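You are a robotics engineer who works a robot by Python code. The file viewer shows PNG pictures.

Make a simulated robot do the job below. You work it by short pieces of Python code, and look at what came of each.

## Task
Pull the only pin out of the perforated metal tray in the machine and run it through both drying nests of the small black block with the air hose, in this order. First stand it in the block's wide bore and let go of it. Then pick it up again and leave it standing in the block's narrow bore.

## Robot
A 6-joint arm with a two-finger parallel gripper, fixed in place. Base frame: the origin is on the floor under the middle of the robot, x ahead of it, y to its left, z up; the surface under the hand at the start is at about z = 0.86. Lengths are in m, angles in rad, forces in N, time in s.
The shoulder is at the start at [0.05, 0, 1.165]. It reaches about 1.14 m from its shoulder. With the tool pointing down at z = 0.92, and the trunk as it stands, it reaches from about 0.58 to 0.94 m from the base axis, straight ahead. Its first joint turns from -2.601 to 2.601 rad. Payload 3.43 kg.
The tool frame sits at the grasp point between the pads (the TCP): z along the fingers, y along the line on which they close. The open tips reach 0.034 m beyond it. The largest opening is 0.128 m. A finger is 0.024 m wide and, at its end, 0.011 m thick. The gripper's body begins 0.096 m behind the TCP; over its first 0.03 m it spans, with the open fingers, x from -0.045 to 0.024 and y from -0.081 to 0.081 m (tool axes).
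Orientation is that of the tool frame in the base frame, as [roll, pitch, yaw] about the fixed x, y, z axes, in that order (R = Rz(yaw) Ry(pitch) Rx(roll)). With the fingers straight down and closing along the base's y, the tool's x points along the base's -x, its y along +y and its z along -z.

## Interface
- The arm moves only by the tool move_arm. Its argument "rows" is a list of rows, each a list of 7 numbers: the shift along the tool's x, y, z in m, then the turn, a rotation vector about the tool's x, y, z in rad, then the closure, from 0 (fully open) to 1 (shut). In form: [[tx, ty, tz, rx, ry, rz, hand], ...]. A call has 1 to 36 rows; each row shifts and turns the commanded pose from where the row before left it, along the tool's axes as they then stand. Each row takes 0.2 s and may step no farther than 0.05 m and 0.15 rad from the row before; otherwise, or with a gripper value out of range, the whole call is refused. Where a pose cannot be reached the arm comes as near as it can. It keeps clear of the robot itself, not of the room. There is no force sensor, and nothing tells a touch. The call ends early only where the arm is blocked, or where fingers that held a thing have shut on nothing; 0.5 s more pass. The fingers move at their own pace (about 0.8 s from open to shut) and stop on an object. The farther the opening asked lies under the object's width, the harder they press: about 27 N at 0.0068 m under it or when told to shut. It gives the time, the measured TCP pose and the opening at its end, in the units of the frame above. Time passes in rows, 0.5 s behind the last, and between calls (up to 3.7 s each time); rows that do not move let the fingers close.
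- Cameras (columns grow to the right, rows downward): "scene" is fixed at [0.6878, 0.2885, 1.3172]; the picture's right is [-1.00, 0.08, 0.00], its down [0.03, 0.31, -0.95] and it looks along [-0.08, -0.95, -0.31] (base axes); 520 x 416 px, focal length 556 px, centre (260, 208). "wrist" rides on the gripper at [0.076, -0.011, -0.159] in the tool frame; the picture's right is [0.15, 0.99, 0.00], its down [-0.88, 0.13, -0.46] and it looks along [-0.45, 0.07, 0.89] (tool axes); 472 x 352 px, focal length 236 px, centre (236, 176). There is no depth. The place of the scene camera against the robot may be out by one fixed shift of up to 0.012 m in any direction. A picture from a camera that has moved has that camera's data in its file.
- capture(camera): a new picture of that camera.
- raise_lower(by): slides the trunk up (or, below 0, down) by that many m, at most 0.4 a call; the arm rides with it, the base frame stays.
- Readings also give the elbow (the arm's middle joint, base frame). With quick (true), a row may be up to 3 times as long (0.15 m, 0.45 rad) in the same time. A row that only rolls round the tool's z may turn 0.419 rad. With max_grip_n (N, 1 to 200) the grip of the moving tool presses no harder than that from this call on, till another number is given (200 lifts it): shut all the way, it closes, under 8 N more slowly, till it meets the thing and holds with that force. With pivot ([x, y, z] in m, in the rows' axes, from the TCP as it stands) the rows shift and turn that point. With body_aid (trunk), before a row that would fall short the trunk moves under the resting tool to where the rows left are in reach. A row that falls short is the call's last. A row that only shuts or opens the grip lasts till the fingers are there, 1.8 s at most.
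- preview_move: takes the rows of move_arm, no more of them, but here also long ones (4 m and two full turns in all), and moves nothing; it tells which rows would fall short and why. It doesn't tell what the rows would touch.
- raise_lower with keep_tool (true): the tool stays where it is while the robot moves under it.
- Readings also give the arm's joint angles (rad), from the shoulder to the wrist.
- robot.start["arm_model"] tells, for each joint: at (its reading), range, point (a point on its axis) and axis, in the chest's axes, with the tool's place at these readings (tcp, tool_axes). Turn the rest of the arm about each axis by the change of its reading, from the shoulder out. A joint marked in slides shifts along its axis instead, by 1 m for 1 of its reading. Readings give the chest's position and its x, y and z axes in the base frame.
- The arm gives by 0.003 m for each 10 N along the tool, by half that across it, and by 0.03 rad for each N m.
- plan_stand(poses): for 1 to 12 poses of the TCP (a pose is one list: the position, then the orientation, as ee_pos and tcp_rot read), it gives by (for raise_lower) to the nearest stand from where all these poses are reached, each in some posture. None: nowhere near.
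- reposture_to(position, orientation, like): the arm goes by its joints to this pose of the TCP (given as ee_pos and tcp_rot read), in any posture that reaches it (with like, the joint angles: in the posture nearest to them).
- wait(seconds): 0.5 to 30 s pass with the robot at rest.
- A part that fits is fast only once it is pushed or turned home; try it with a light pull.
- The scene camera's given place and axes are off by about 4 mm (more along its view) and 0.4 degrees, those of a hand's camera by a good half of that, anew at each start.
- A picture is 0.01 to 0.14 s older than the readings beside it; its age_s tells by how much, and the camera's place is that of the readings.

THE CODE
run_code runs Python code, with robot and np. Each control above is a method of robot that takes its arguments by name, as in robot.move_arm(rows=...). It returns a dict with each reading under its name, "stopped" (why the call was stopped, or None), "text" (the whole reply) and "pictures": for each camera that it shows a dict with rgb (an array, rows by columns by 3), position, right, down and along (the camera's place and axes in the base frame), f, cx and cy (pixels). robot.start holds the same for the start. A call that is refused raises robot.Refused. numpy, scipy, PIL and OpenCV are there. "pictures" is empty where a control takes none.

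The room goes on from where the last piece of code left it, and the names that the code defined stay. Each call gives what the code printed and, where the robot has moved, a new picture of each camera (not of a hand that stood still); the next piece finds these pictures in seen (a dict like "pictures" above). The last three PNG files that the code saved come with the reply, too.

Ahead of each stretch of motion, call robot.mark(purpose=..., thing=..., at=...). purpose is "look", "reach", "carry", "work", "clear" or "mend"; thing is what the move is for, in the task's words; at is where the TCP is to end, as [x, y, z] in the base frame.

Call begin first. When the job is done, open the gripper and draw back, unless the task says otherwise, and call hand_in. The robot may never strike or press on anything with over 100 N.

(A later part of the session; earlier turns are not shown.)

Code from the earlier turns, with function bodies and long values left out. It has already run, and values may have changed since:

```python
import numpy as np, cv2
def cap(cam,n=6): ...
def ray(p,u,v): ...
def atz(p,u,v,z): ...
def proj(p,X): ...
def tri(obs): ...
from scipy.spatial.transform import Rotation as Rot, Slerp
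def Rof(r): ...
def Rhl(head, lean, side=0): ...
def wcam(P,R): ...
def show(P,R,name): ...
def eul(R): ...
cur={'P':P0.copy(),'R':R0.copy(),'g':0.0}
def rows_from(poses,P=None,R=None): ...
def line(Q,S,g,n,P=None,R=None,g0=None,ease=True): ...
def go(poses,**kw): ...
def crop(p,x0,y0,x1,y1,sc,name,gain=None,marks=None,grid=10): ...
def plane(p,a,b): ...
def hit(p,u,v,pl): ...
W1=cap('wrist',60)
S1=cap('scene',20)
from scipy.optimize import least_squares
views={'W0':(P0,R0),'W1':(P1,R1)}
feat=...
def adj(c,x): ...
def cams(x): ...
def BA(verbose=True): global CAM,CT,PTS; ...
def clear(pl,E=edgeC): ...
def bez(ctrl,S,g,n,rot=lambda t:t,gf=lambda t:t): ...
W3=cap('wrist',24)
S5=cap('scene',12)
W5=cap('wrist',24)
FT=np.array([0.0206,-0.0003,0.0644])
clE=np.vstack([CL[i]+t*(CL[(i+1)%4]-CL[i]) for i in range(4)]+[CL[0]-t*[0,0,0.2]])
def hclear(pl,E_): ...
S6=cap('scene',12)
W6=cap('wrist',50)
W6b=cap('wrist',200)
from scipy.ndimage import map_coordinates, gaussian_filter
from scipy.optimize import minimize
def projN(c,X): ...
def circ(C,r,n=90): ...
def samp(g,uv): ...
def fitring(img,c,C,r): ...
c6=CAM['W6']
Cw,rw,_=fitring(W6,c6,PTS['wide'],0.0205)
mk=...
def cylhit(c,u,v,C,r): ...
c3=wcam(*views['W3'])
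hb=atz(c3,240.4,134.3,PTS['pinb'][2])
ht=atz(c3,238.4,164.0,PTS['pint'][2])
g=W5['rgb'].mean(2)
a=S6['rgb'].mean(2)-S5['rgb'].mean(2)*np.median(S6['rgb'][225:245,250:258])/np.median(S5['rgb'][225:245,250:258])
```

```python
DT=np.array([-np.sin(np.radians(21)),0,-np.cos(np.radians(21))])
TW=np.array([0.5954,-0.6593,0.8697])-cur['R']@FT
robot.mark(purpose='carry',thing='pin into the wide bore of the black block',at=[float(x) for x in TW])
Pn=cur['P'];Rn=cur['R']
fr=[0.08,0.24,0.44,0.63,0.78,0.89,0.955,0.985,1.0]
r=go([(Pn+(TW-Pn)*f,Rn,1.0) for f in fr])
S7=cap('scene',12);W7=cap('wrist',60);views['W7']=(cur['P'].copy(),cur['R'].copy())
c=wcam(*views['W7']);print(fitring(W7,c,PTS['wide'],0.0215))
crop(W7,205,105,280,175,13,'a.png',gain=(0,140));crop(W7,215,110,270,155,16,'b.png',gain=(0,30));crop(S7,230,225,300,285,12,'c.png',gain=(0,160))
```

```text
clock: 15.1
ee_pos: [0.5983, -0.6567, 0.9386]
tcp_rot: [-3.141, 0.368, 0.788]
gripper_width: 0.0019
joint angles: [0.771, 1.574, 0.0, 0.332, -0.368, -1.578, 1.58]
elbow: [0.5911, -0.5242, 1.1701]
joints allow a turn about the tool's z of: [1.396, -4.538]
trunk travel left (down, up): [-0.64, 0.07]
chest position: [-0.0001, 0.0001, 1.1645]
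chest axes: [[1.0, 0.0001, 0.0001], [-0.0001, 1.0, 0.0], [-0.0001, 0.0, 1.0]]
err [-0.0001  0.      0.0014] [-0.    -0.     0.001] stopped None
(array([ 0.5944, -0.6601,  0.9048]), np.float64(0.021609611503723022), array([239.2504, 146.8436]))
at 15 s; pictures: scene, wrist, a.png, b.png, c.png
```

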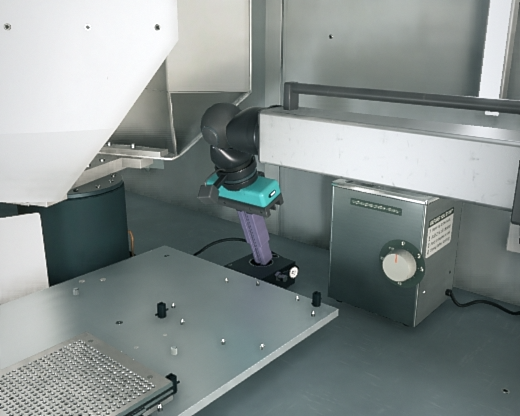

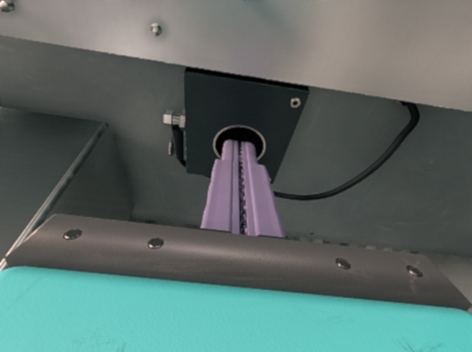

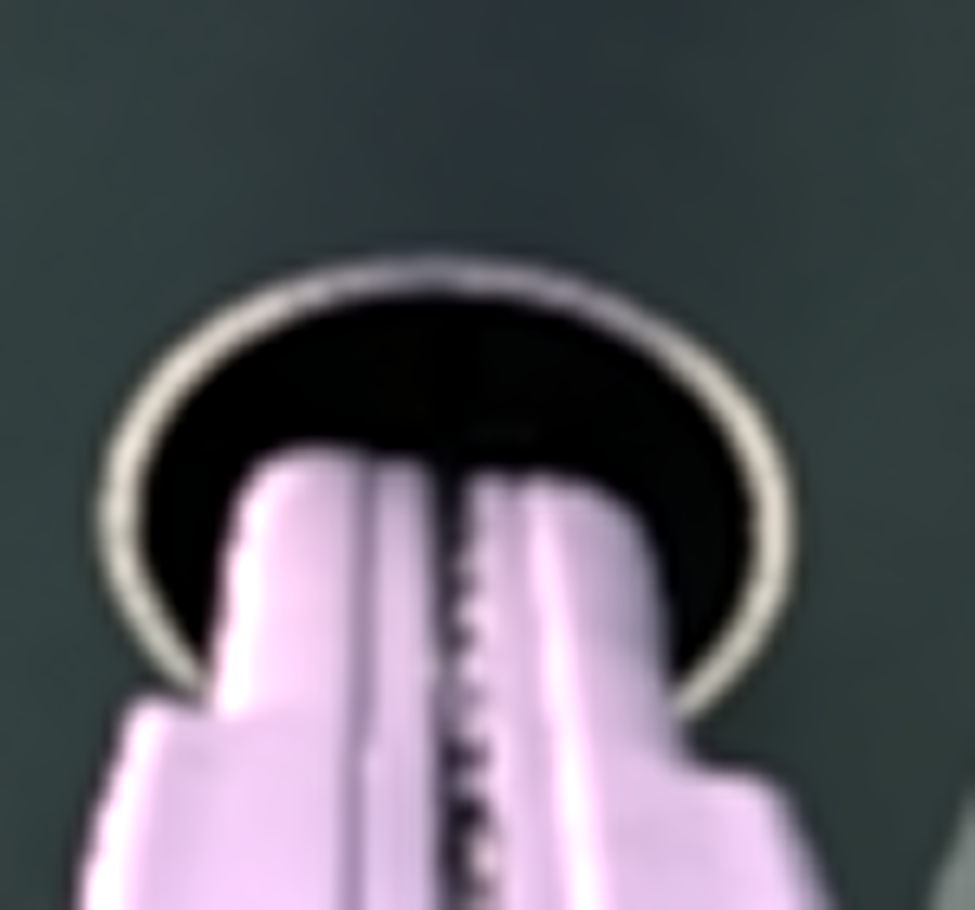

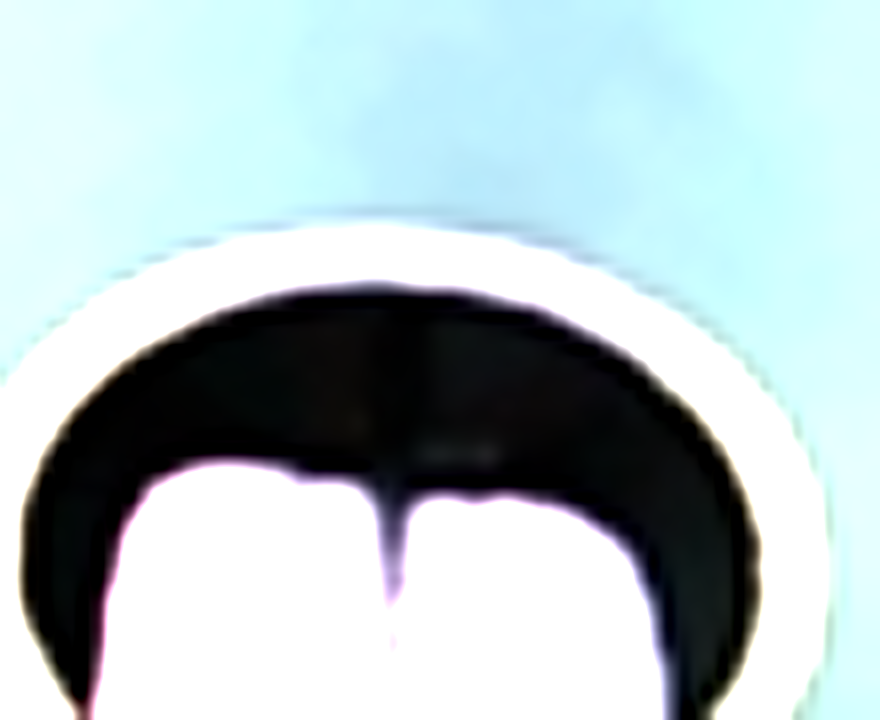

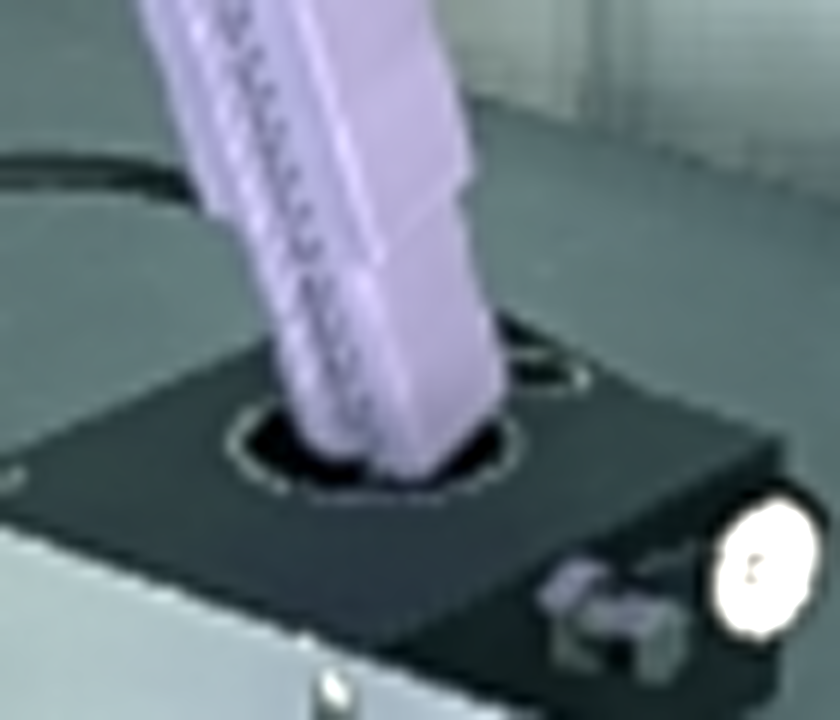

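```python
W7b=cap('wrist',150);W7['rgb']=(W7['rgb']*60+W7b['rgb']*150)/210
P,R=views['W7'];Pt=P-[0,0,0.0012];c=wcam(Pt,R);C7=fitring(W7,c,PTS['wide'],0.0215);print(C7, Pt+R@FT)
g=W7['rgb'].mean(2);print(np.round(g[127:142,230:252],1))
mk=list(projN(c,circ(C7[0]-[0,0,0.035],0.02,60)))
print([C7[0][2]-cylhit(c,u,v,C7[0],0.02)[2] for u,v in[(244,138.3),(237,136)]])
crop(W7,215,115,270,155,18,'b.png',gain=(0,8),marks=mk)
```

```text
(array([ 0.5951, -0.6593,  0.9048]), np.float64(0.021440770157138116), array([239.2504, 146.8439])) [ 0.5953 -0.6593  0.8699]
[[ 72.9  60.8  56.4  48.6  43.1  38.1  33.9  29.   27.1  30.   37.6  44.1  44.7  45.8  50.4  54.5  62.6  72.3  76.   69.2  58.2  50.8]
 [ 38.6  23.2  14.7   7.4   4.    3.1   2.7   2.1   1.9   1.6   2.6   4.3   4.7   6.1  11.9  20.1  31.3  43.   49.7  57.4  69.2  75.2]
 [  2.4   0.3   0.2   0.2   0.3   0.6   0.9   1.1   1.1   0.3   0.1   0.1   0.5   0.7   0.7   0.9   2.1   4.7  10.6  25.5  43.8  60.4]
 [  0.1   0.5   0.9   1.    1.2   1.3   1.2   1.1   0.7   0.3   0.2   0.5   1.4   1.8   1.8   1.4   1.1   0.8   0.5   1.2   8.9  25.7]
 [  0.8   0.8   0.9   1.1   1.2   1.2   1.1   1.    0.4   0.3   0.3   0.5   1.4   1.9   1.9   1.8   1.8   1.9   1.5   0.9   0.5   1.1]
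 [  0.7   0.8   0.8   1.    1.1   1.    1.2   0.9   0.4   0.2   0.3   0.5   1.4   1.8   1.8   1.8   1.7   1.7   1.6   1.3   1.3   1. ]
 [  0.8   0.7   0.8   0.9   1.1   1.1   1.1   0.9   0.5   0.3   0.3   0.5   1.4   1.8   1.9   1.8   1.6   1.5   1.4   1.2   1.3   1.3]
 [  0.7   0.7   0.8   0.8   1.    1.1   1.1   0.8   0.5   0.4   0.4   0.5   1.3   1.6   1.7   1.5   1.3   1.3   1.2   1.2   1.3   1.4]
 [  0.7   0.8   0.7   0.8   1.1   1.1   1.2   1.2   0.5   0.3   0.3   0.5   1.1   1.4   1.3   1.2   1.3   1.2   1.1   1.2   1.1   1.1]
 [  0.5   0.6   0.7   0.8   1.1   1.1   1.3   1.6   0.6   0.3   0.3   0.5   0.9   1.1   1.2   1.1   1.1   1.2   1.1   0.9   0.9   0.7]
 [  0.1   0.2   0.3   0.7   0.8   0.9   0.9   1.    0.5   0.3   0.5   1.4   1.8   1.7   1.7   2.    1.3   0.9   0.8   0.5   0.5   0.6]
 [  3.8   2.    0.9   0.4   0.2   0.2   0.2   0.5   0.7   0.7   1.    2.5   3.5   2.8   3.    3.6   1.5   0.5   0.4   0.3   0.3   0.6]
 [ 44.2  35.6  25.5  12.1   4.4   3.4   2.6   1.    1.5   1.6   0.9   0.9   1.    0.7   0.8   1.    0.3   0.1   0.2   0.2   0.4   0.6]
 [ 84.1  72.9  56.3  39.1  39.2  40.9  36.5  20.5   5.4   2.9   1.1   1.6   3.7   2.8   0.9   1.4   3.3   1.7   0.5   0.2   0.2   0.5]
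 [100.9  92.7  73.5  59.3  71.1  75.6  69.1  46.   17.8   5.1   9.3  28.7  42.3  38.6  27.5  33.4  43.1  35.   22.9  16.9   7.3   0.9]]
[np.float64(0.035972832155266476), np.float64(0.039203226677012926)]
at 15 s; pictures: b.png
```

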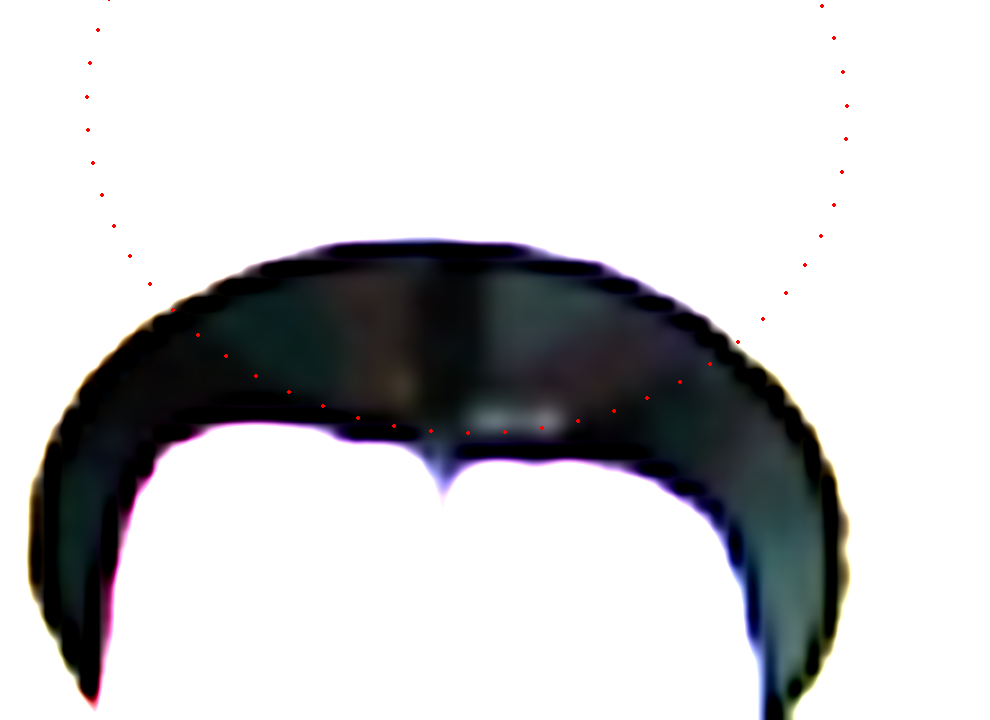

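```python
Q=cur['P']-[0,0,0.0007];Rn=cur['R']
robot.mark(purpose='clear',thing='let go of the pin in the wide bore',at=[float(x) for x in Q])
r=go([(Q,Rn,1.0),(Q,Rn,1.0),(Q,Rn,0.92)])
S8=cap('scene',12);W8=cap('wrist',60);views['W8']=(cur['P'].copy(),cur['R'].copy())
P,R=views['W8'];c=wcam(P,R);print(fitring(W8,c,PTS['wide'],0.0215))
mk=[proj(c,P+R@(FT+DT*l)) for l in(0,0.035,0.045,0.055)]
crop(W8,205,110,280,185,13,'a.png',gain=(0,140),marks=mk);crop(W8,215,120,270,180,16,'b.png',gain=(0,25));crop(S8,230,225,300,285,12,'c.png',gain=(0,160))
```

```text
clock: 16.2
ee_pos: [0.5979, -0.6579, 0.937]
tcp_rot: [3.141, 0.368, 0.785]
gripper_width: 0.0096
joint angles: [0.771, 1.573, 0.0, 0.333, -0.368, -1.578, 1.585]
elbow: [0.5898, -0.5237, 1.1647]
joints allow a turn about the tool's z of: [1.396, -4.538]
trunk travel left (down, up): [-0.64, 0.07]
chest position: [-0.0001, 0.0001, 1.1645]
chest axes: [[1.0, 0.0001, 0.0001], [-0.0001, 1.0, 0.0], [-0.0001, 0.0, 1.0]]
err [-0.0004 -0.0012 -0.0009] [-0.0008 -0.0008 -0.0026] stopped None
(array([ 0.5943, -0.6609,  0.9048]), np.float64(0.021592049073579478), array([239.1566, 147.6666]))
at 16 s; pictures: scene, wrist, a.png, b.png, c.png
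```

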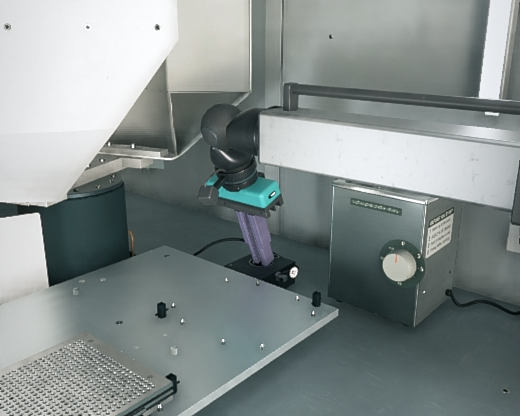

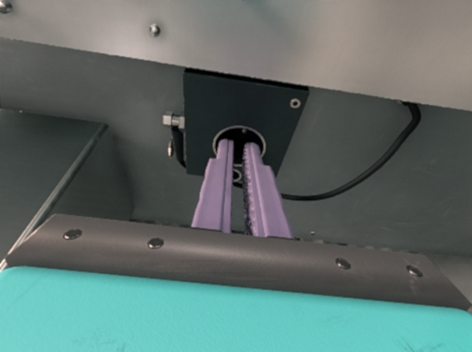

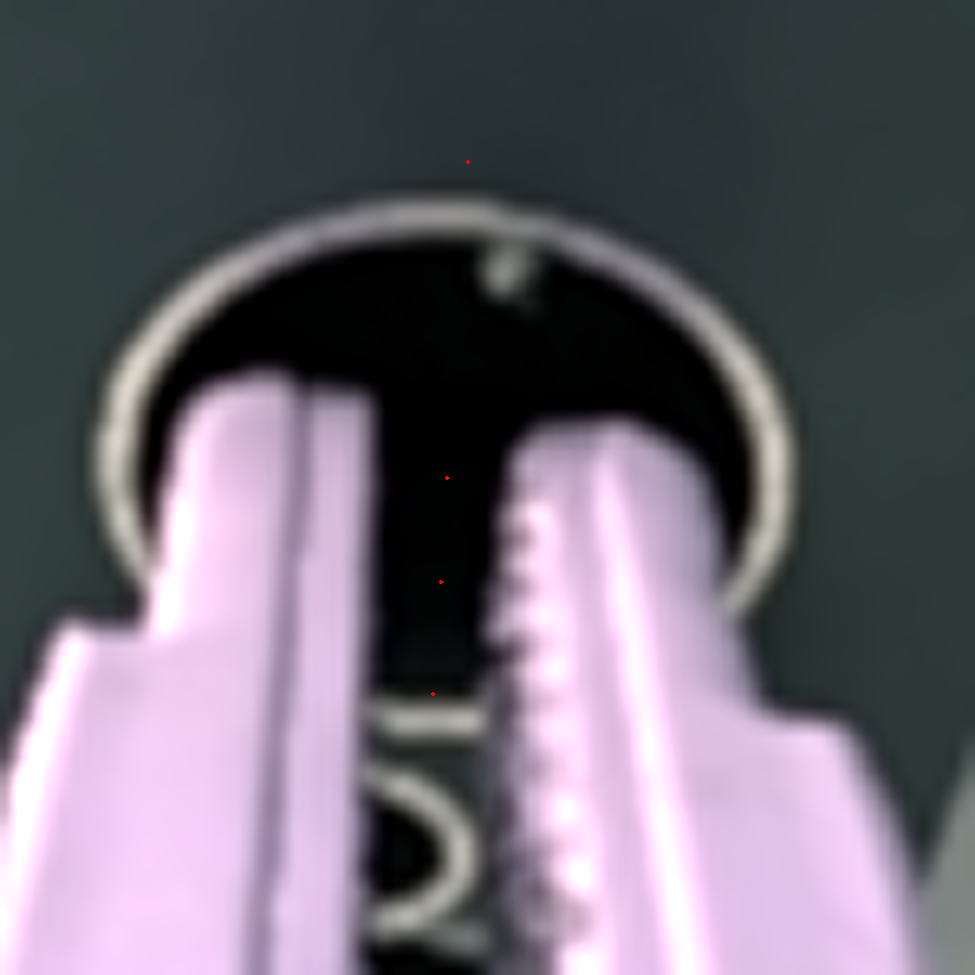

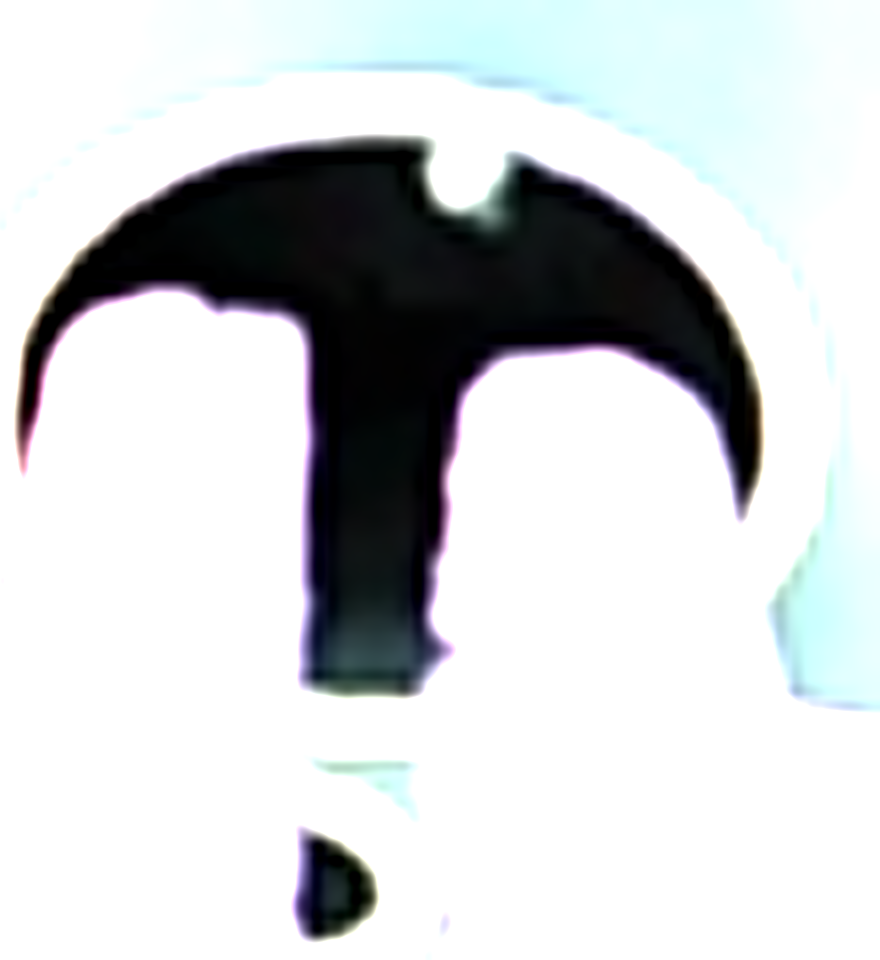

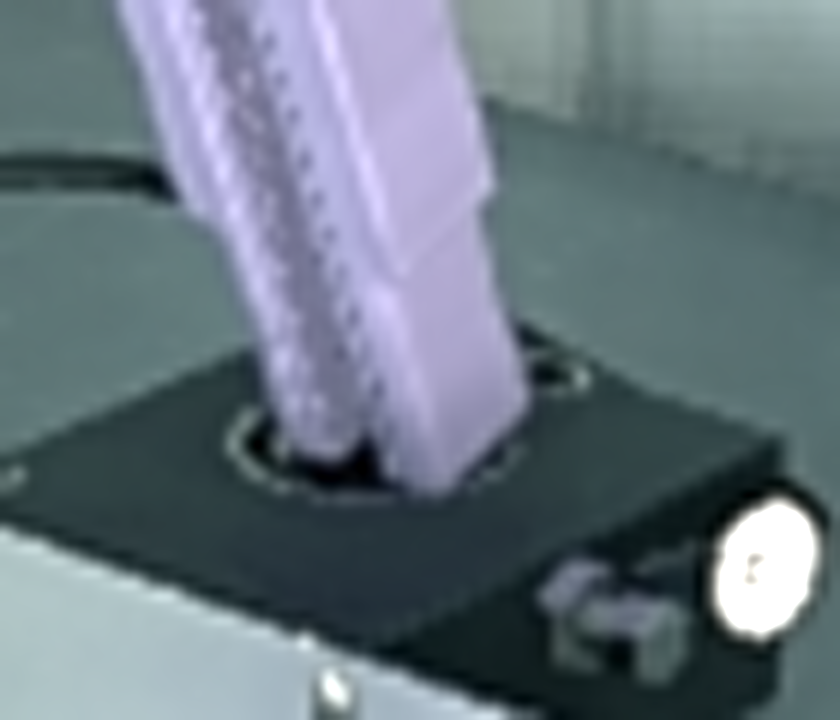

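```python
S8=cap('scene',60);W8b=cap('wrist',200);W8['rgb']=(W8['rgb']*60+W8b['rgb']*200)/260
crop(S8,242,248,278,274,26,'a.png',gain=(0,130))
crop(S7,242,248,278,274,26,'b.png',gain=(0,130))
Wg=dict(W8);Wg['rgb']=np.sqrt(np.clip(W8['rgb'],0,None))*24
crop(Wg,228,118,258,146,32,'c.png')
print(np.round(W8['rgb'].mean(2)[123:138,238:250],1))
print(np.round(S8['rgb'].mean(2)[254:268,247:262]));print(np.round(S7['rgb'].mean(2)[254:268,247:262]))
```

```text
[[25.  24.7 24.7 24.5 24.3 24.1 24.3 24.4 24.4 24.7 25.2 25.4]
 [24.8 24.4 24.3 24.1 23.6 22.9 23.  23.3 23.5 24.  24.4 24.7]
 [52.7 52.7 52.1 50.3 45.8 36.5 28.3 24.2 23.  23.3 23.2 23.5]
 [80.4 80.7 80.  77.6 73.2 63.3 53.3 48.3 44.2 39.7 30.7 24.5]
 [58.1 59.  59.2 59.4 64.3 68.9 69.6 70.3 66.3 61.2 52.9 47. ]
 [18.8 19.8 20.5 23.5 34.9 48.  53.6 52.3 48.5 51.7 63.1 70.2]
 [ 0.8  0.5  0.2  8.  32.1 53.3 57.9 44.8 26.8 23.7 39.3 55.9]
 [ 1.6  1.4  0.5 12.6 44.8 69.  65.1 45.1 22.5  4.7  7.2 22.9]
 [ 1.8  1.7  0.7  7.9 43.2 68.9 56.6 31.5 11.9  1.1  0.4  1.2]
 [ 1.7  1.7  1.1  1.7 23.3 41.8 32.5 18.6  6.1  1.   1.3  1.4]
 [ 1.5  1.8  1.7  1.   3.1  9.1  9.8 13.7  7.4  1.9  1.6  1.8]
 [ 1.7  1.7  1.8  1.6  1.1  0.8  1.8  4.7  3.1  1.7  1.7  1.7]
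 [ 1.8  1.7  1.6  1.5  1.6  1.3  1.   1.   1.1  1.6  1.7  1.6]
 [ 1.5  1.6  1.5  1.4  1.5  1.5  1.3  1.2  1.3  1.6  1.7  1.3]
 [ 0.8  1.5  1.7  1.7  1.6  1.5  1.3  1.2  1.2  1.4  1.5  1.2]]
[[ 74.  64.  55.  42.  62.  99. 127. 111.  91.  82.  77.  67.  98.  96. 111.]
 [ 54.  37.  33.  29.  47.  95. 126. 107. 105.  82.  78.  78.  84.  95. 107.]
 [ 35.  33.  33.  31.  39.  85. 108. 100.  97.  80.  77.  78.  82. 102.  92.]
 [ 35.  35.  35.  31.  35.  71.  97. 103.  94.  86.  77.  77.  79.  90.  73.]
 [ 35.  34.  33.  37.  38.  60.  91. 114.  97. 109.  82.  74.  76.  79.  81.]
 [ 35.  32.  39.  66.  57.  39.  81. 101.  88.  95.  84.  78.  73.  70.  82.]
 [ 34.  35.  57.  73.  31.  18.  62.  87.  88.  90.  77.  77.  78.  68.  80.]
 [ 33.  41.  77.  37.   4.  34.  74.  77.  86.  89.  84.  82.  74.  39.  64.]
 [ 32.  41.  76.  37.   3.  36.  84.  52.  69.  83.  92.  81.  37.   9.  41.]
 [ 34.  31.  46.  70.  36.  19.  45.  23.  21.  30.  42.  30.   3.   1.  31.]
 [ 35.  32.  34.  56.  71.  44.  27.  20.   9.   1.   2.   1.   1.   1.  20.]
 [ 36.  34.  34.  35.  41.  48.  63.  45.  39.  19.  10.  13.  13.  11.  12.]
 [ 36.  36.  36.  35.  32.  33.  37.  33.  35.  46.  41.  47.  46.  43.  42.]
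 [ 36.  36.  36.  36.  35.  33.  31.  30.  31.  33.  32.  34.  33.  32.  32.]]
[[ 74.  64.  56.  42.  33.  41.  95. 118. 122. 100.  84. 107.  93. 115. 120.]
 [ 54.  38.  35.  33.  31.  38.  80. 110. 127. 108.  72.  92.  93. 111. 119.]
 [ 37.  34.  35.  35.  33.  34.  63. 104. 133. 107.  81.  82.  93. 107. 114.]
 [ 36.  37.  36.  35.  34.  35.  45.  94. 118. 107.  89.  85. 101. 100. 109.]
 [ 37.  36.  34.  39.  42.  48.  46.  79. 104. 107.  99.  82.  90.  79. 101.]
 [ 36.  34.  40.  69.  62.  26.  18.  56.  96. 106.  95.  78.  81.  79.  95.]
 [ 36.  36.  59.  76.  35.   2.   1.  33.  87. 101.  96.  83.  73.  76.  88.]
 [ 34.  43.  79.  39.   3.   2.   3.  14.  61.  98.  99.  90.  85.  79.  75.]
 [ 34.  43.  80.  39.   3.   1.   4.   2.  20.  55.  80.  85.  78.  69.  74.]
 [ 35.  33.  49.  73.  39.  11.   3.   2.   1.   9.  26.  29.  26.  37.  74.]
 [ 36.  35.  36.  60.  75.  47.  28.   7.   7.   1.   0.   0.   2.  25.  47.]
 [ 37.  37.  35.  36.  43.  54.  72.  35.  36.  21.  13.  16.  18.  26.  26.]
 [ 37.  37.  37.  35.  34.  36.  42.  34.  38.  51.  46.  53.  54.  49.  47.]
 [ 37.  38.  37.  36.  37.  36.  33.  34.  34.  36.  35.  37.  36.  35.  34.]]
at 16 s; pictures: a.png, b.png, c.png
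```

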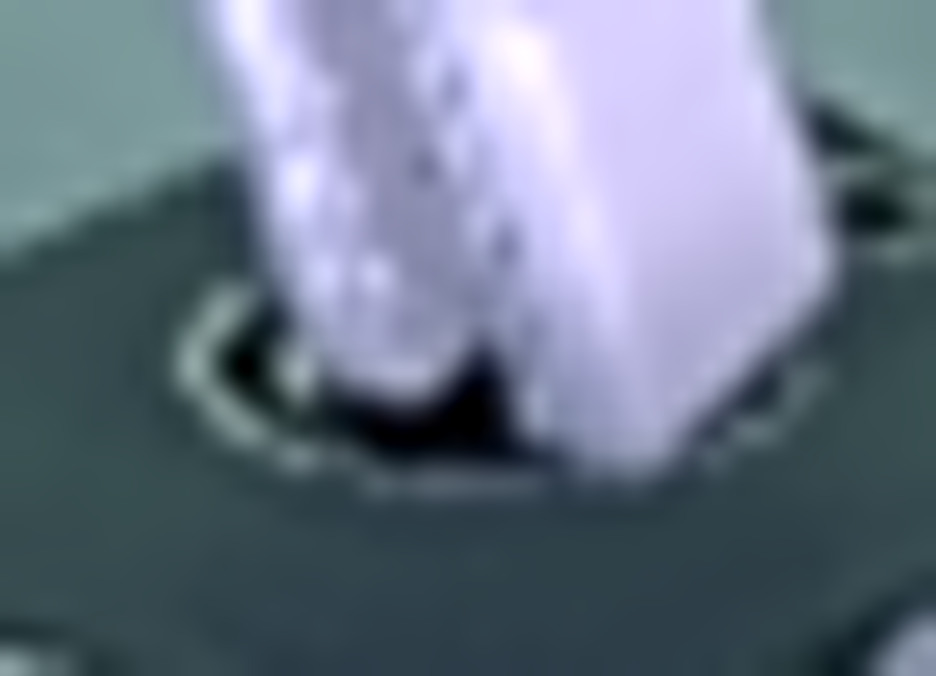

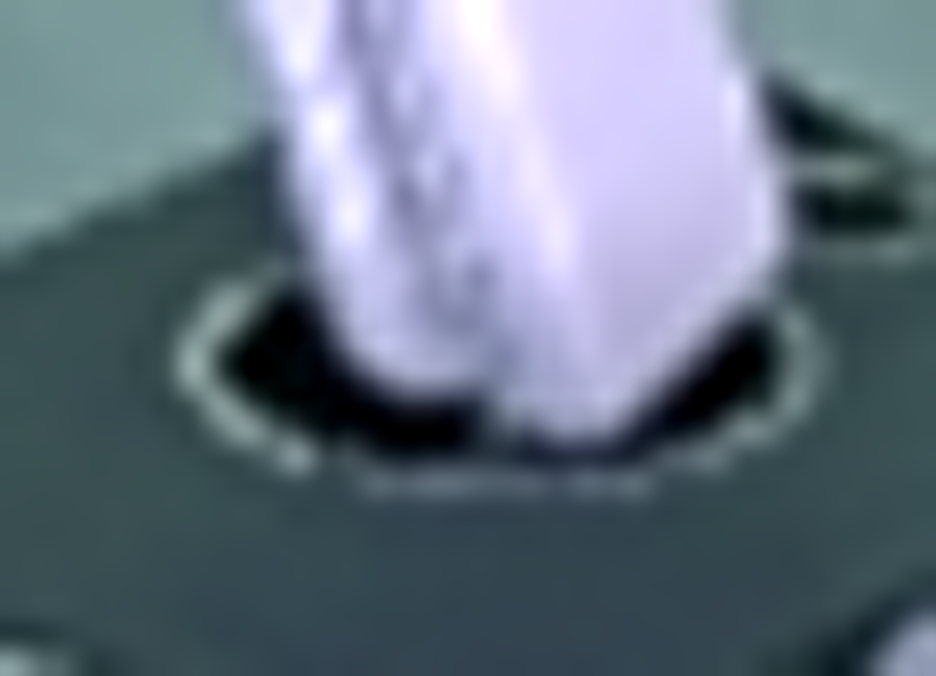

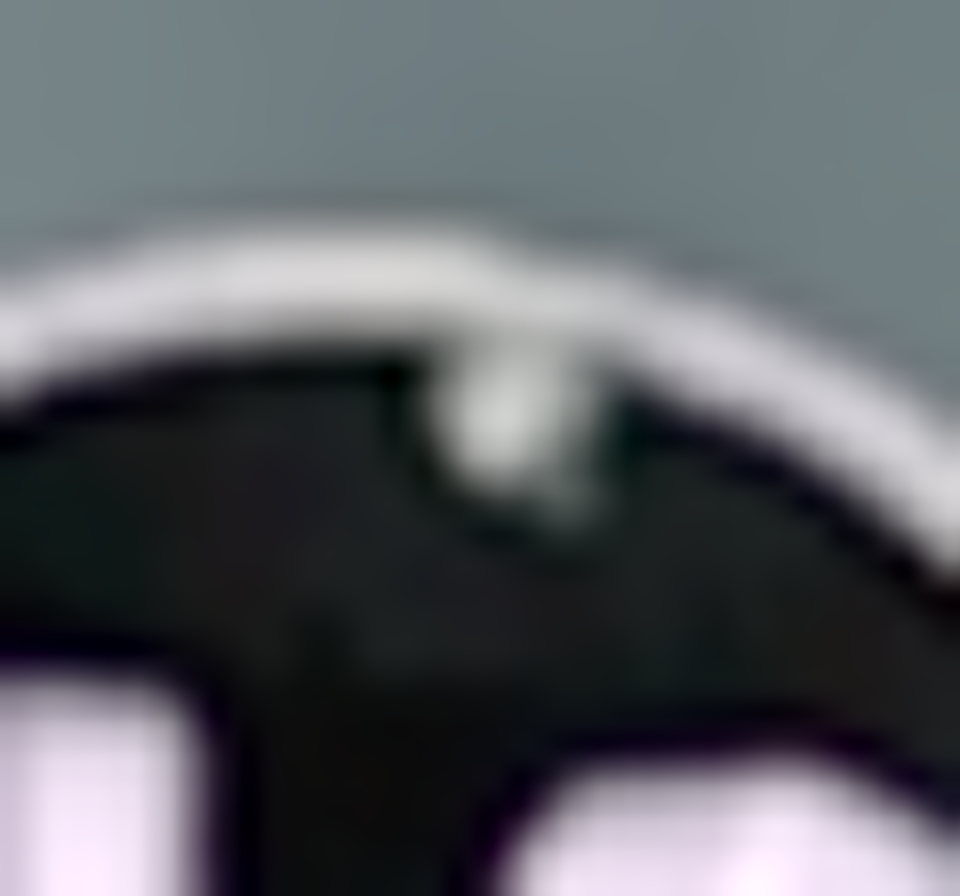

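```python
CW=PTS['wide'].copy()
def truepose(img,P,R,z=None):
    # shift the pose reading so that the wide ring falls on its known place
    P=np.array(P,float)
    if z is not None:P[2]=z
    for i in range(2):
        C,r_,uv=fitring(img,wcam(P,R),CW,0.0215);P=P+(CW-C)
    return P,r_
P8,r_=truepose(W8,*views['W8'],z=0.9367);R8=views['W8'][1];print(P8,r_);c8=wcam(P8,R8)
def ddir(t,a): return np.array([np.sin(t)*np.cos(a),np.sin(t)*np.sin(a),np.cos(t)])
def rimdist(F,d):
    Q=circ(CW,0.02,720)-F;return np.linalg.norm(Q-np.outer(Q@d,d),axis=1).min()
def res(x):
    F=np.array([CW[0]+x[0]/1e3,CW[1]+x[1]/1e3,0.8703]);d=ddir(x[2],x[3])
    return np.r_[(proj(c8,F+0.045*d)-[244.3,130.7])/0.4,(proj(c8,F+0.055*d)-[245.7,133.8])/0.5,(rimdist(F,d)-0.0015)/0.0004,x[:2]/10]
o=least_squares(res,[0,0,0.47,0.6]);x=o.x;print(x[:2],np.degrees(x[2:]),o.fun,np.sqrt(np.diag(np.linalg.inv(o.jac.T@o.jac))))
Fp=np.array([CW[0]+x[0]/1e3,CW[1]+x[1]/1e3,0.8703]);dp=ddir(x[2],x[3])
for l in(0.03,0.035,0.04,0.045,0.05,0.055):print(l,Fp+l*dp-CW,proj(CAM['S'],Fp+l*dp),proj(c8,Fp+l*dp))
crop(S8,242,248,278,274,26,'a.png',gain=(0,130),marks=[proj(CAM['S'],Fp+l*dp) for l in(0.03,0.035,0.04,0.045,0.05,0.055)])
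# pin profile from the picture before the grasp
c3=wcam(*views['W3']);g=W3['rgb'].mean(2)
for v in range(144,166):
    zs=np.linspace(0,1,400);X=hb+(ht-hb)*zs[:,None]*1.1;uv=projN(c3,X);i=np.argmin(abs(uv[:,1]-v-.5));print(v,round(X[i,2]-hb[2]+0.016,4),np.round(g[v,235:244]))
```

```text
[ 0.5985 -0.6564  0.9367] 0.021549259170701513
[-1.5437  1.0874] [29.093  37.3176] [-0.2853  1.3208  0.1328 -0.6798 -0.9427 -0.1544  0.1087] [1.5723 2.3736 0.0293 0.0937]
0.03 [ 0.0101  0.0099 -0.0083] [256.0473 268.2765] [242.0998 128.2827]
0.035 [ 0.012   0.0114 -0.0039] [255.045  266.4395] [242.7609 129.2163]
0.04 [0.0139 0.0129 0.0004] [254.037  264.5921] [243.4554 130.1969]
0.045 [0.0159 0.0144 0.0048] [253.0233 262.734 ] [244.1859 131.2283]
0.05 [0.0178 0.0158 0.0092] [252.0037 260.8653] [244.9551 132.3146]
0.055 [0.0197 0.0173 0.0136] [250.9782 258.9858] [245.7664 133.4601]
144 0.0304 [191. 196. 185. 119.  65. 107. 172. 195. 194.]
145 0.0318 [184. 191. 180. 117.  68. 108. 172. 194. 193.]
146 0.0332 [190. 195. 182. 118.  71. 108. 169. 188. 187.]
147 0.0345 [196. 198. 177. 114.  73. 106. 163. 179. 176.]
148 0.0358 [199. 198. 172. 110.  74. 109. 168. 184. 181.]
149 0.037 [200. 197. 164. 104.  76. 117. 181. 194. 190.]
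150 0.0383 [202. 194. 150.  93.  77. 120. 186. 197. 194.]
151 0.0396 [204. 194. 139.  84.  77. 121. 187. 199. 195.]
152 0.0409 [207. 197. 137.  83.  80. 124. 189. 202. 198.]
153 0.0422 [209. 201. 148. 103. 104. 137. 192. 204. 201.]
154 0.0435 [211. 202. 153. 129. 140. 154. 195. 206. 204.]
155 0.0446 [212. 201. 150. 137. 156. 171. 200. 208. 207.]
156 0.0459 [213. 204. 160. 140. 160. 192. 208. 209. 209.]
157 0.0471 [214. 210. 181. 145. 162. 203. 212. 209. 210.]
158 0.0483 [214. 216. 199. 153. 175. 210. 213. 210. 211.]
159 0.0495 [214. 219. 205. 158. 194. 217. 215. 212. 212.]
160 0.0507 [215. 220. 203. 158. 202. 220. 216. 212. 213.]
161 0.0519 [217. 220. 201. 159. 205. 221. 217. 214. 215.]
162 0.053 [217. 220. 200. 162. 211. 223. 217. 216. 219.]
163 0.0541 [218. 219. 204. 180. 213. 222. 218. 217. 222.]
164 0.0553 [218. 220. 218. 213. 220. 220. 218. 218. 222.]
165 0.0565 [218. 219. 221. 221. 221. 219. 218. 219. 223.]
at 16 s; pictures: a.png
```

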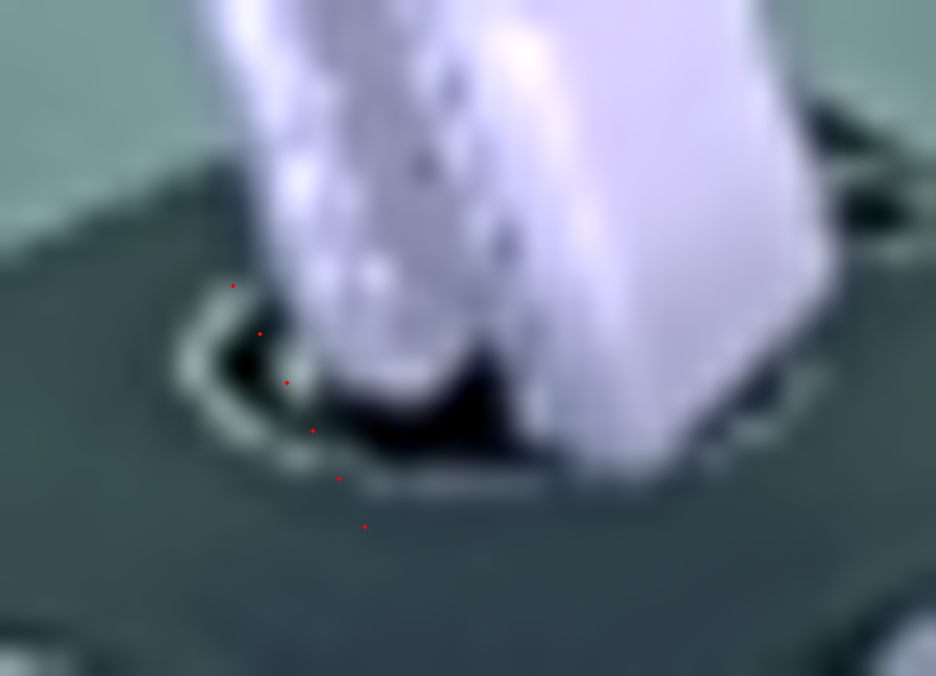

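```python
def res(x):
    F=np.array([CW[0]+x[0]/1e3,CW[1]+x[1]/1e3,0.8703]);d=ddir(x[2],x[3])
    return np.r_[(proj(c8,F+0.045*d)-[244.3,130.7])/0.4,(proj(c8,F+0.055*d)-[245.7,133.8])/0.5,(proj(CAM['S'],F+0.0455*d)-[253.1,262.1])/0.5,(rimdist(F,d)-0.0015)/0.0004,x[:2]/2.5]
o=least_squares(res,[0,0,0.47,0.6]);x=o.x;print(x[:2],np.degrees(x[2:]),o.fun)
Fp=np.array([CW[0]+x[0]/1e3,CW[1]+x[1]/1e3,0.8703]);dp=ddir(x[2],x[3])
R9=Rhl(np.degrees(x[3])-180,9)
lc=(CW[2]+0.0016-Fp[2])/dp[2];T9=Fp+lc*dp-R9@[0.005,0,0.034];print(lc,T9)
K=np.array([0.012,0,0.034]);k0=P8+R8@K;k1=T9+R9@K;print(k0-CW,k1-CW)
sl=Slerp([0,1],Rot.from_matrix([R8,R9]))
# lowest finger corner: up out of the bore, across, and down to just over the block
hz=[(0.0,-0.0012,0.92),(0.05,0.003,0.92),(0.22,0.0052,0.89),(0.5,0.006,0.89),(0.78,0.0052,0.89),(0.95,0.003,0.89),(1,k1[2]-CW[2],0.89)]
pl=[]
for f,z,g_ in hz:
    k=k0+(k1-k0)*f;k[2]=CW[2]+z;Rr=sl(f).as_matrix();pl.append((k-Rr@K,Rr,g_))
    print([np.round(Rr.T@(Fp+l*dp-pl[-1][0]),4) for l in(0.044,0.055)])
cur['P']=P8.copy();cur['R']=R8
print(hclear(pl,clE),clear(pl,clE));print(robot.preview_move(rows=rows_from(pl))['text'])
```

```text
[-0.7193  0.5528] [28.7432 39.5869] [-0.0155  1.4547 -0.1861 -0.5191 -0.4593  0.7605 -0.9914 -0.2877  0.2211]
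0.041183000376314845 [ 0.6099 -0.6458  0.9408]
[ 0.0027  0.0021 -0.0041] [0.0199 0.0176 0.0005]
[array([0.0265, 0.0007, 0.0228]), array([0.0279, 0.0012, 0.0119])]
[array([0.027 , 0.0005, 0.0273]), array([0.0286, 0.001 , 0.0164])]
[array([0.0242, 0.0002, 0.0311]), array([0.0262, 0.0006, 0.0203])]
[array([ 0.0183, -0.0002,  0.0343]), array([0.0209, 0.0001, 0.0236])]
[array([ 0.0118, -0.0002,  0.0352]), array([ 0.015 , -0.0001,  0.0247])]
[array([ 0.0075, -0.0001,  0.0337]), array([ 0.0111, -0.    ,  0.0233])]
[array([ 0.006 , -0.    ,  0.0313]), array([ 0.0097, -0.    ,  0.021 ])]
[0.051  0.0508 0.0506 0.05   0.0492 0.049  0.0487] [0.1336 0.1338 0.1346 0.136  0.1374 0.1384 0.1375]
every row is in reach
at 16 s; pictures: scene, wrist
```

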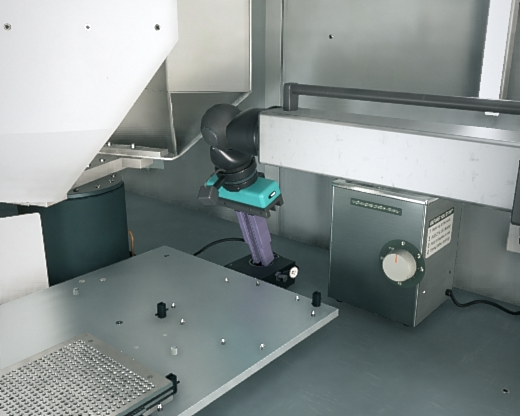

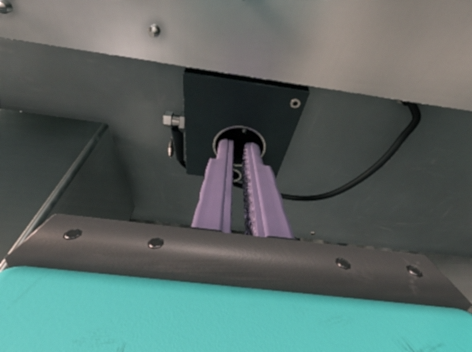

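```python
pl[-1]=(pl[-1][0]+[0,0,0.0004],pl[-1][1],pl[-1][2])
robot.mark(purpose='reach',thing='pin standing in the wide bore',at=[float(x) for x in T9])
r=go(pl)
S9=cap('scene',30);W9=cap('wrist',100);views['W9']=(cur['P'].copy(),cur['R'].copy())
R9m=cur['R'];P9,r_=truepose(W9,*views['W9'],z=pl[-1][0][2]);print(P9,P9-T9,r_);c9=wcam(P9,R9m)
ls=(0,0.035,0.045,0.055)
w=r['gripper_width']/2
Wg=dict(W9);Wg['rgb']=np.sqrt(np.clip(W9['rgb'],0,None))*18
crop(Wg,210,125,270,195,14,'a.png',marks=[proj(c9,Fp+l*dp) for l in ls])
crop(S9,232,240,278,278,22,'b.png',gain=(0,150),marks=[proj(CAM['S'],Fp+l*dp) for l in ls]+[proj(CAM['S'],P9+R9m@[a,b,0.034]) for a in(-.012,.012) for b in(-w-0.0118,-w-0.0008,w+0.0008,w+0.0118)])
```

```text
clock: 18.4
ee_pos: [0.6083, -0.6472, 0.9408]
tcp_rot: [-3.141, 0.157, 0.693]
gripper_width: 0.014
joint angles: [0.813, 1.593, 0.0, 0.337, -0.157, -1.604, 1.632]
elbow: [0.5713, -0.5513, 1.1807]
joints allow a turn about the tool's z of: [1.222, -4.538]
trunk travel left (down, up): [-0.64, 0.07]
chest position: [-0.0002, 0.0001, 1.1645]
chest axes: [[1.0, 0.0, 0.0001], [0.0, 1.0, 0.0], [-0.0001, 0.0, 1.0]]
err [-0.0016 -0.0014 -0.0004] [0.0005 0.0003 0.002 ] stopped None
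[ 0.6108 -0.647   0.9412] [ 0.0009 -0.0012  0.0004] 0.021300991031450965
at 18 s; pictures: scene, wrist, a.png, b.png
```

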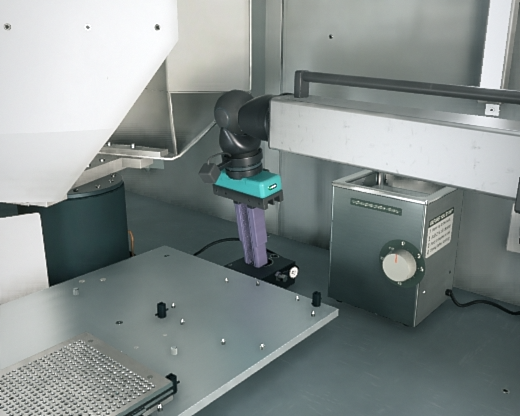

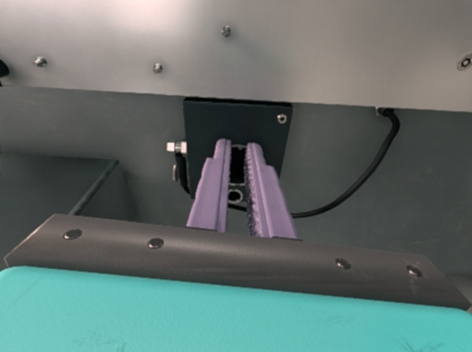

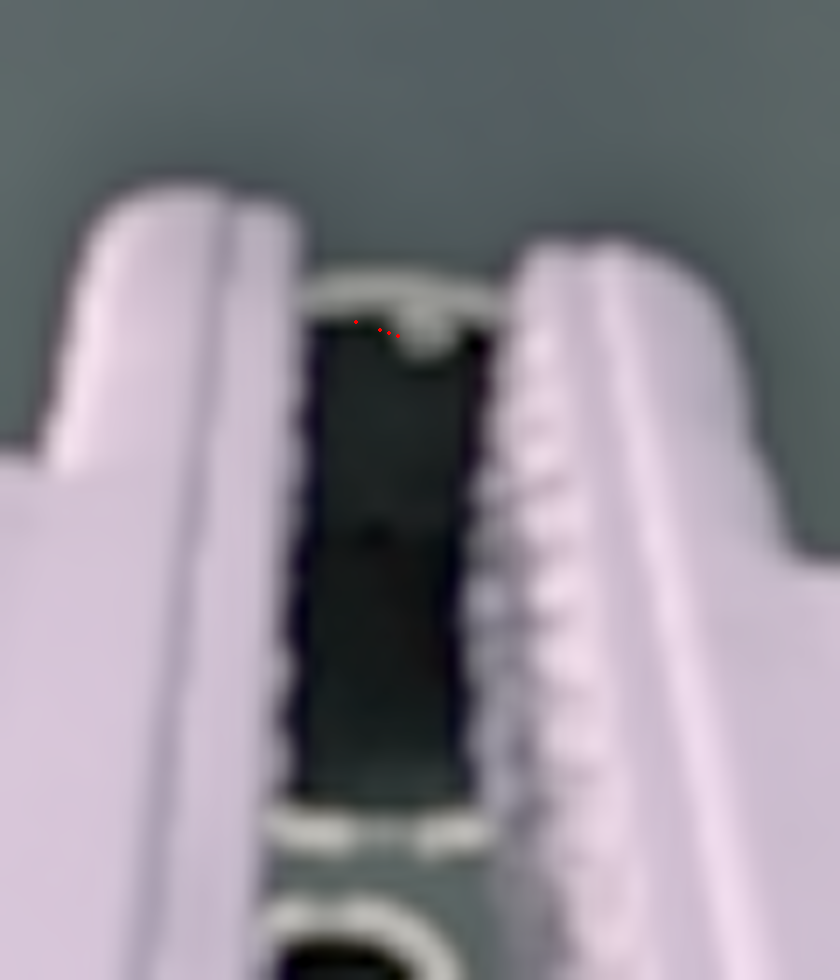

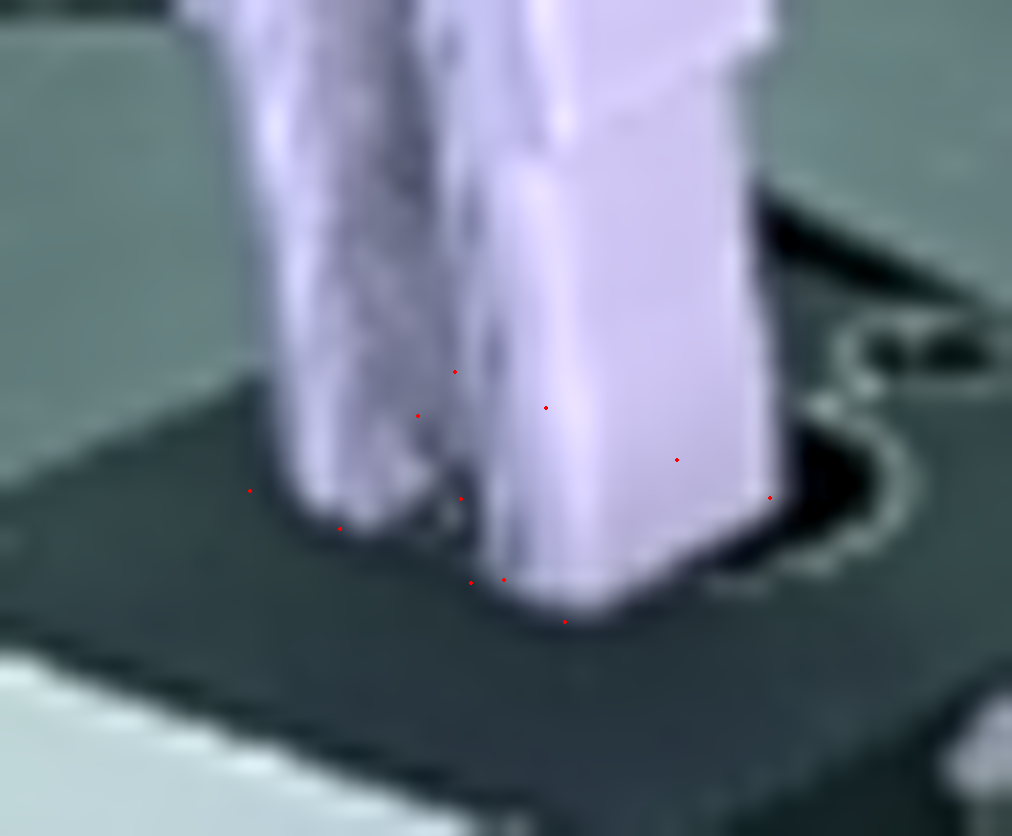

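```python
c=wcam(pl[-1][0],R9m)
crop(W9,140,50,310,215,6,'a.png',gain=(0,150),marks=[proj(c,X) for X in PTS.values()]+list(projN(c,circ(CW,0.0215,24))))
print(fitring(W9,c,PTS['nar'],0.008),PTS['nar'])
ct=wcam(np.zeros(3),np.eye(3));print('pin in tool',atz(ct,240.2,148.6,0.030),'finger mid',atz(ct,(231.5+247.0)/2,141.0,0.034))
print(np.round(W9['rgb'].mean(2)[142:154,233:246]))
```

```text
(array([ 0.5682, -0.6834,  0.9049]), np.float64(0.008440282164752068), array([233.2991, 196.4177])) [ 0.568  -0.6836  0.9049]
pin in tool [0.0071 0.0005 0.03  ] finger mid [ 0.0123 -0.0011  0.034 ]
[[19. 20. 20. 21. 22. 22. 22. 22. 22. 23. 23. 22. 22.]
 [18. 19. 20. 21. 21. 21. 22. 21. 21. 21. 21. 20. 19.]
 [36. 41. 43. 44. 45. 44. 42. 38. 31. 26. 24. 20. 18.]
 [59. 66. 67. 69. 69. 68. 68. 63. 57. 52. 49. 43. 36.]
 [54. 55. 52. 50. 51. 57. 68. 70. 68. 67. 68. 64. 60.]
 [26. 24. 19. 17. 23. 46. 68. 70. 58. 45. 44. 49. 57.]
 [ 2.  2.  2.  1.  6. 29. 49. 55. 52. 28. 10. 18. 32.]
 [ 2.  3.  3.  3.  2. 15. 32. 37. 35. 16.  0.  1. 26.]
 [ 2.  3.  3.  3.  3.  6. 14. 15. 10.  3.  1.  3. 35.]
 [ 2.  3.  3.  3.  3.  3.  3.  2.  2.  2.  2.  6. 46.]
 [ 3.  3.  4.  4.  4.  4.  3.  3.  3.  3.  2.  5. 43.]
 [ 3.  4.  4.  4.  4.  4.  4.  4.  3.  3.  2.  8. 47.]]
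at 18 s; pictures: a.png
```

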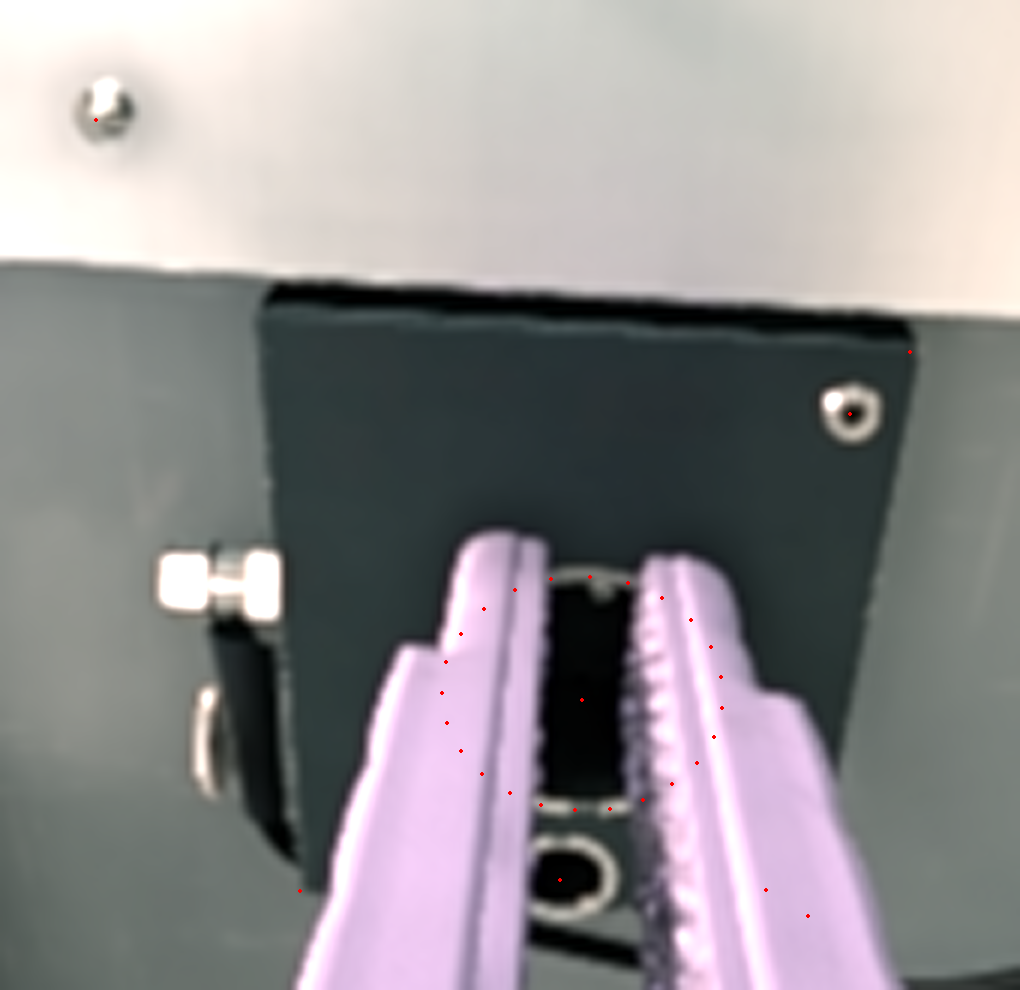

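```python
cur['P']=pl[-1][0].copy()
Q=cur['P']+0.001*R9m[:,1]-[0,0,0.0005]
r=go([(Q,R9m,0.89),(Q,R9m,1.0),(Q,R9m,1.0)],max_grip_n=15)
P10=Q.copy();R10=cur['R'].copy()
S10=cap('scene',20);W10=cap('wrist',60)
Wg=dict(W10);Wg['rgb']=np.sqrt(np.clip(W10['rgb'],0,None))*18
crop(Wg,210,125,270,195,14,'a.png')
crop(S10,232,240,278,278,22,'b.png',gain=(0,150))
```

```text
clock: 19.9
ee_pos: [0.6097, -0.647, 0.9408]
tcp_rot: [-3.141, 0.157, 0.693]
gripper_width: 0.0015
joint angles: [0.813, 1.593, 0.0, 0.339, -0.157, -1.604, 1.632]
elbow: [0.5726, -0.5506, 1.18]
joints allow a turn about the tool's z of: [1.222, -4.538]
trunk travel left (down, up): [-0.64, 0.07]
chest position: [-0.0001, 0.0001, 1.1645]
chest axes: [[1.0, 0.0, 0.0001], [0.0, 1.0, 0.0], [-0.0001, 0.0, 1.0]]
err [-0.0009 -0.0004  0.0001] [0. 0. 0.] stopped None
at 20 s; pictures: scene, wrist, a.png, b.png
```

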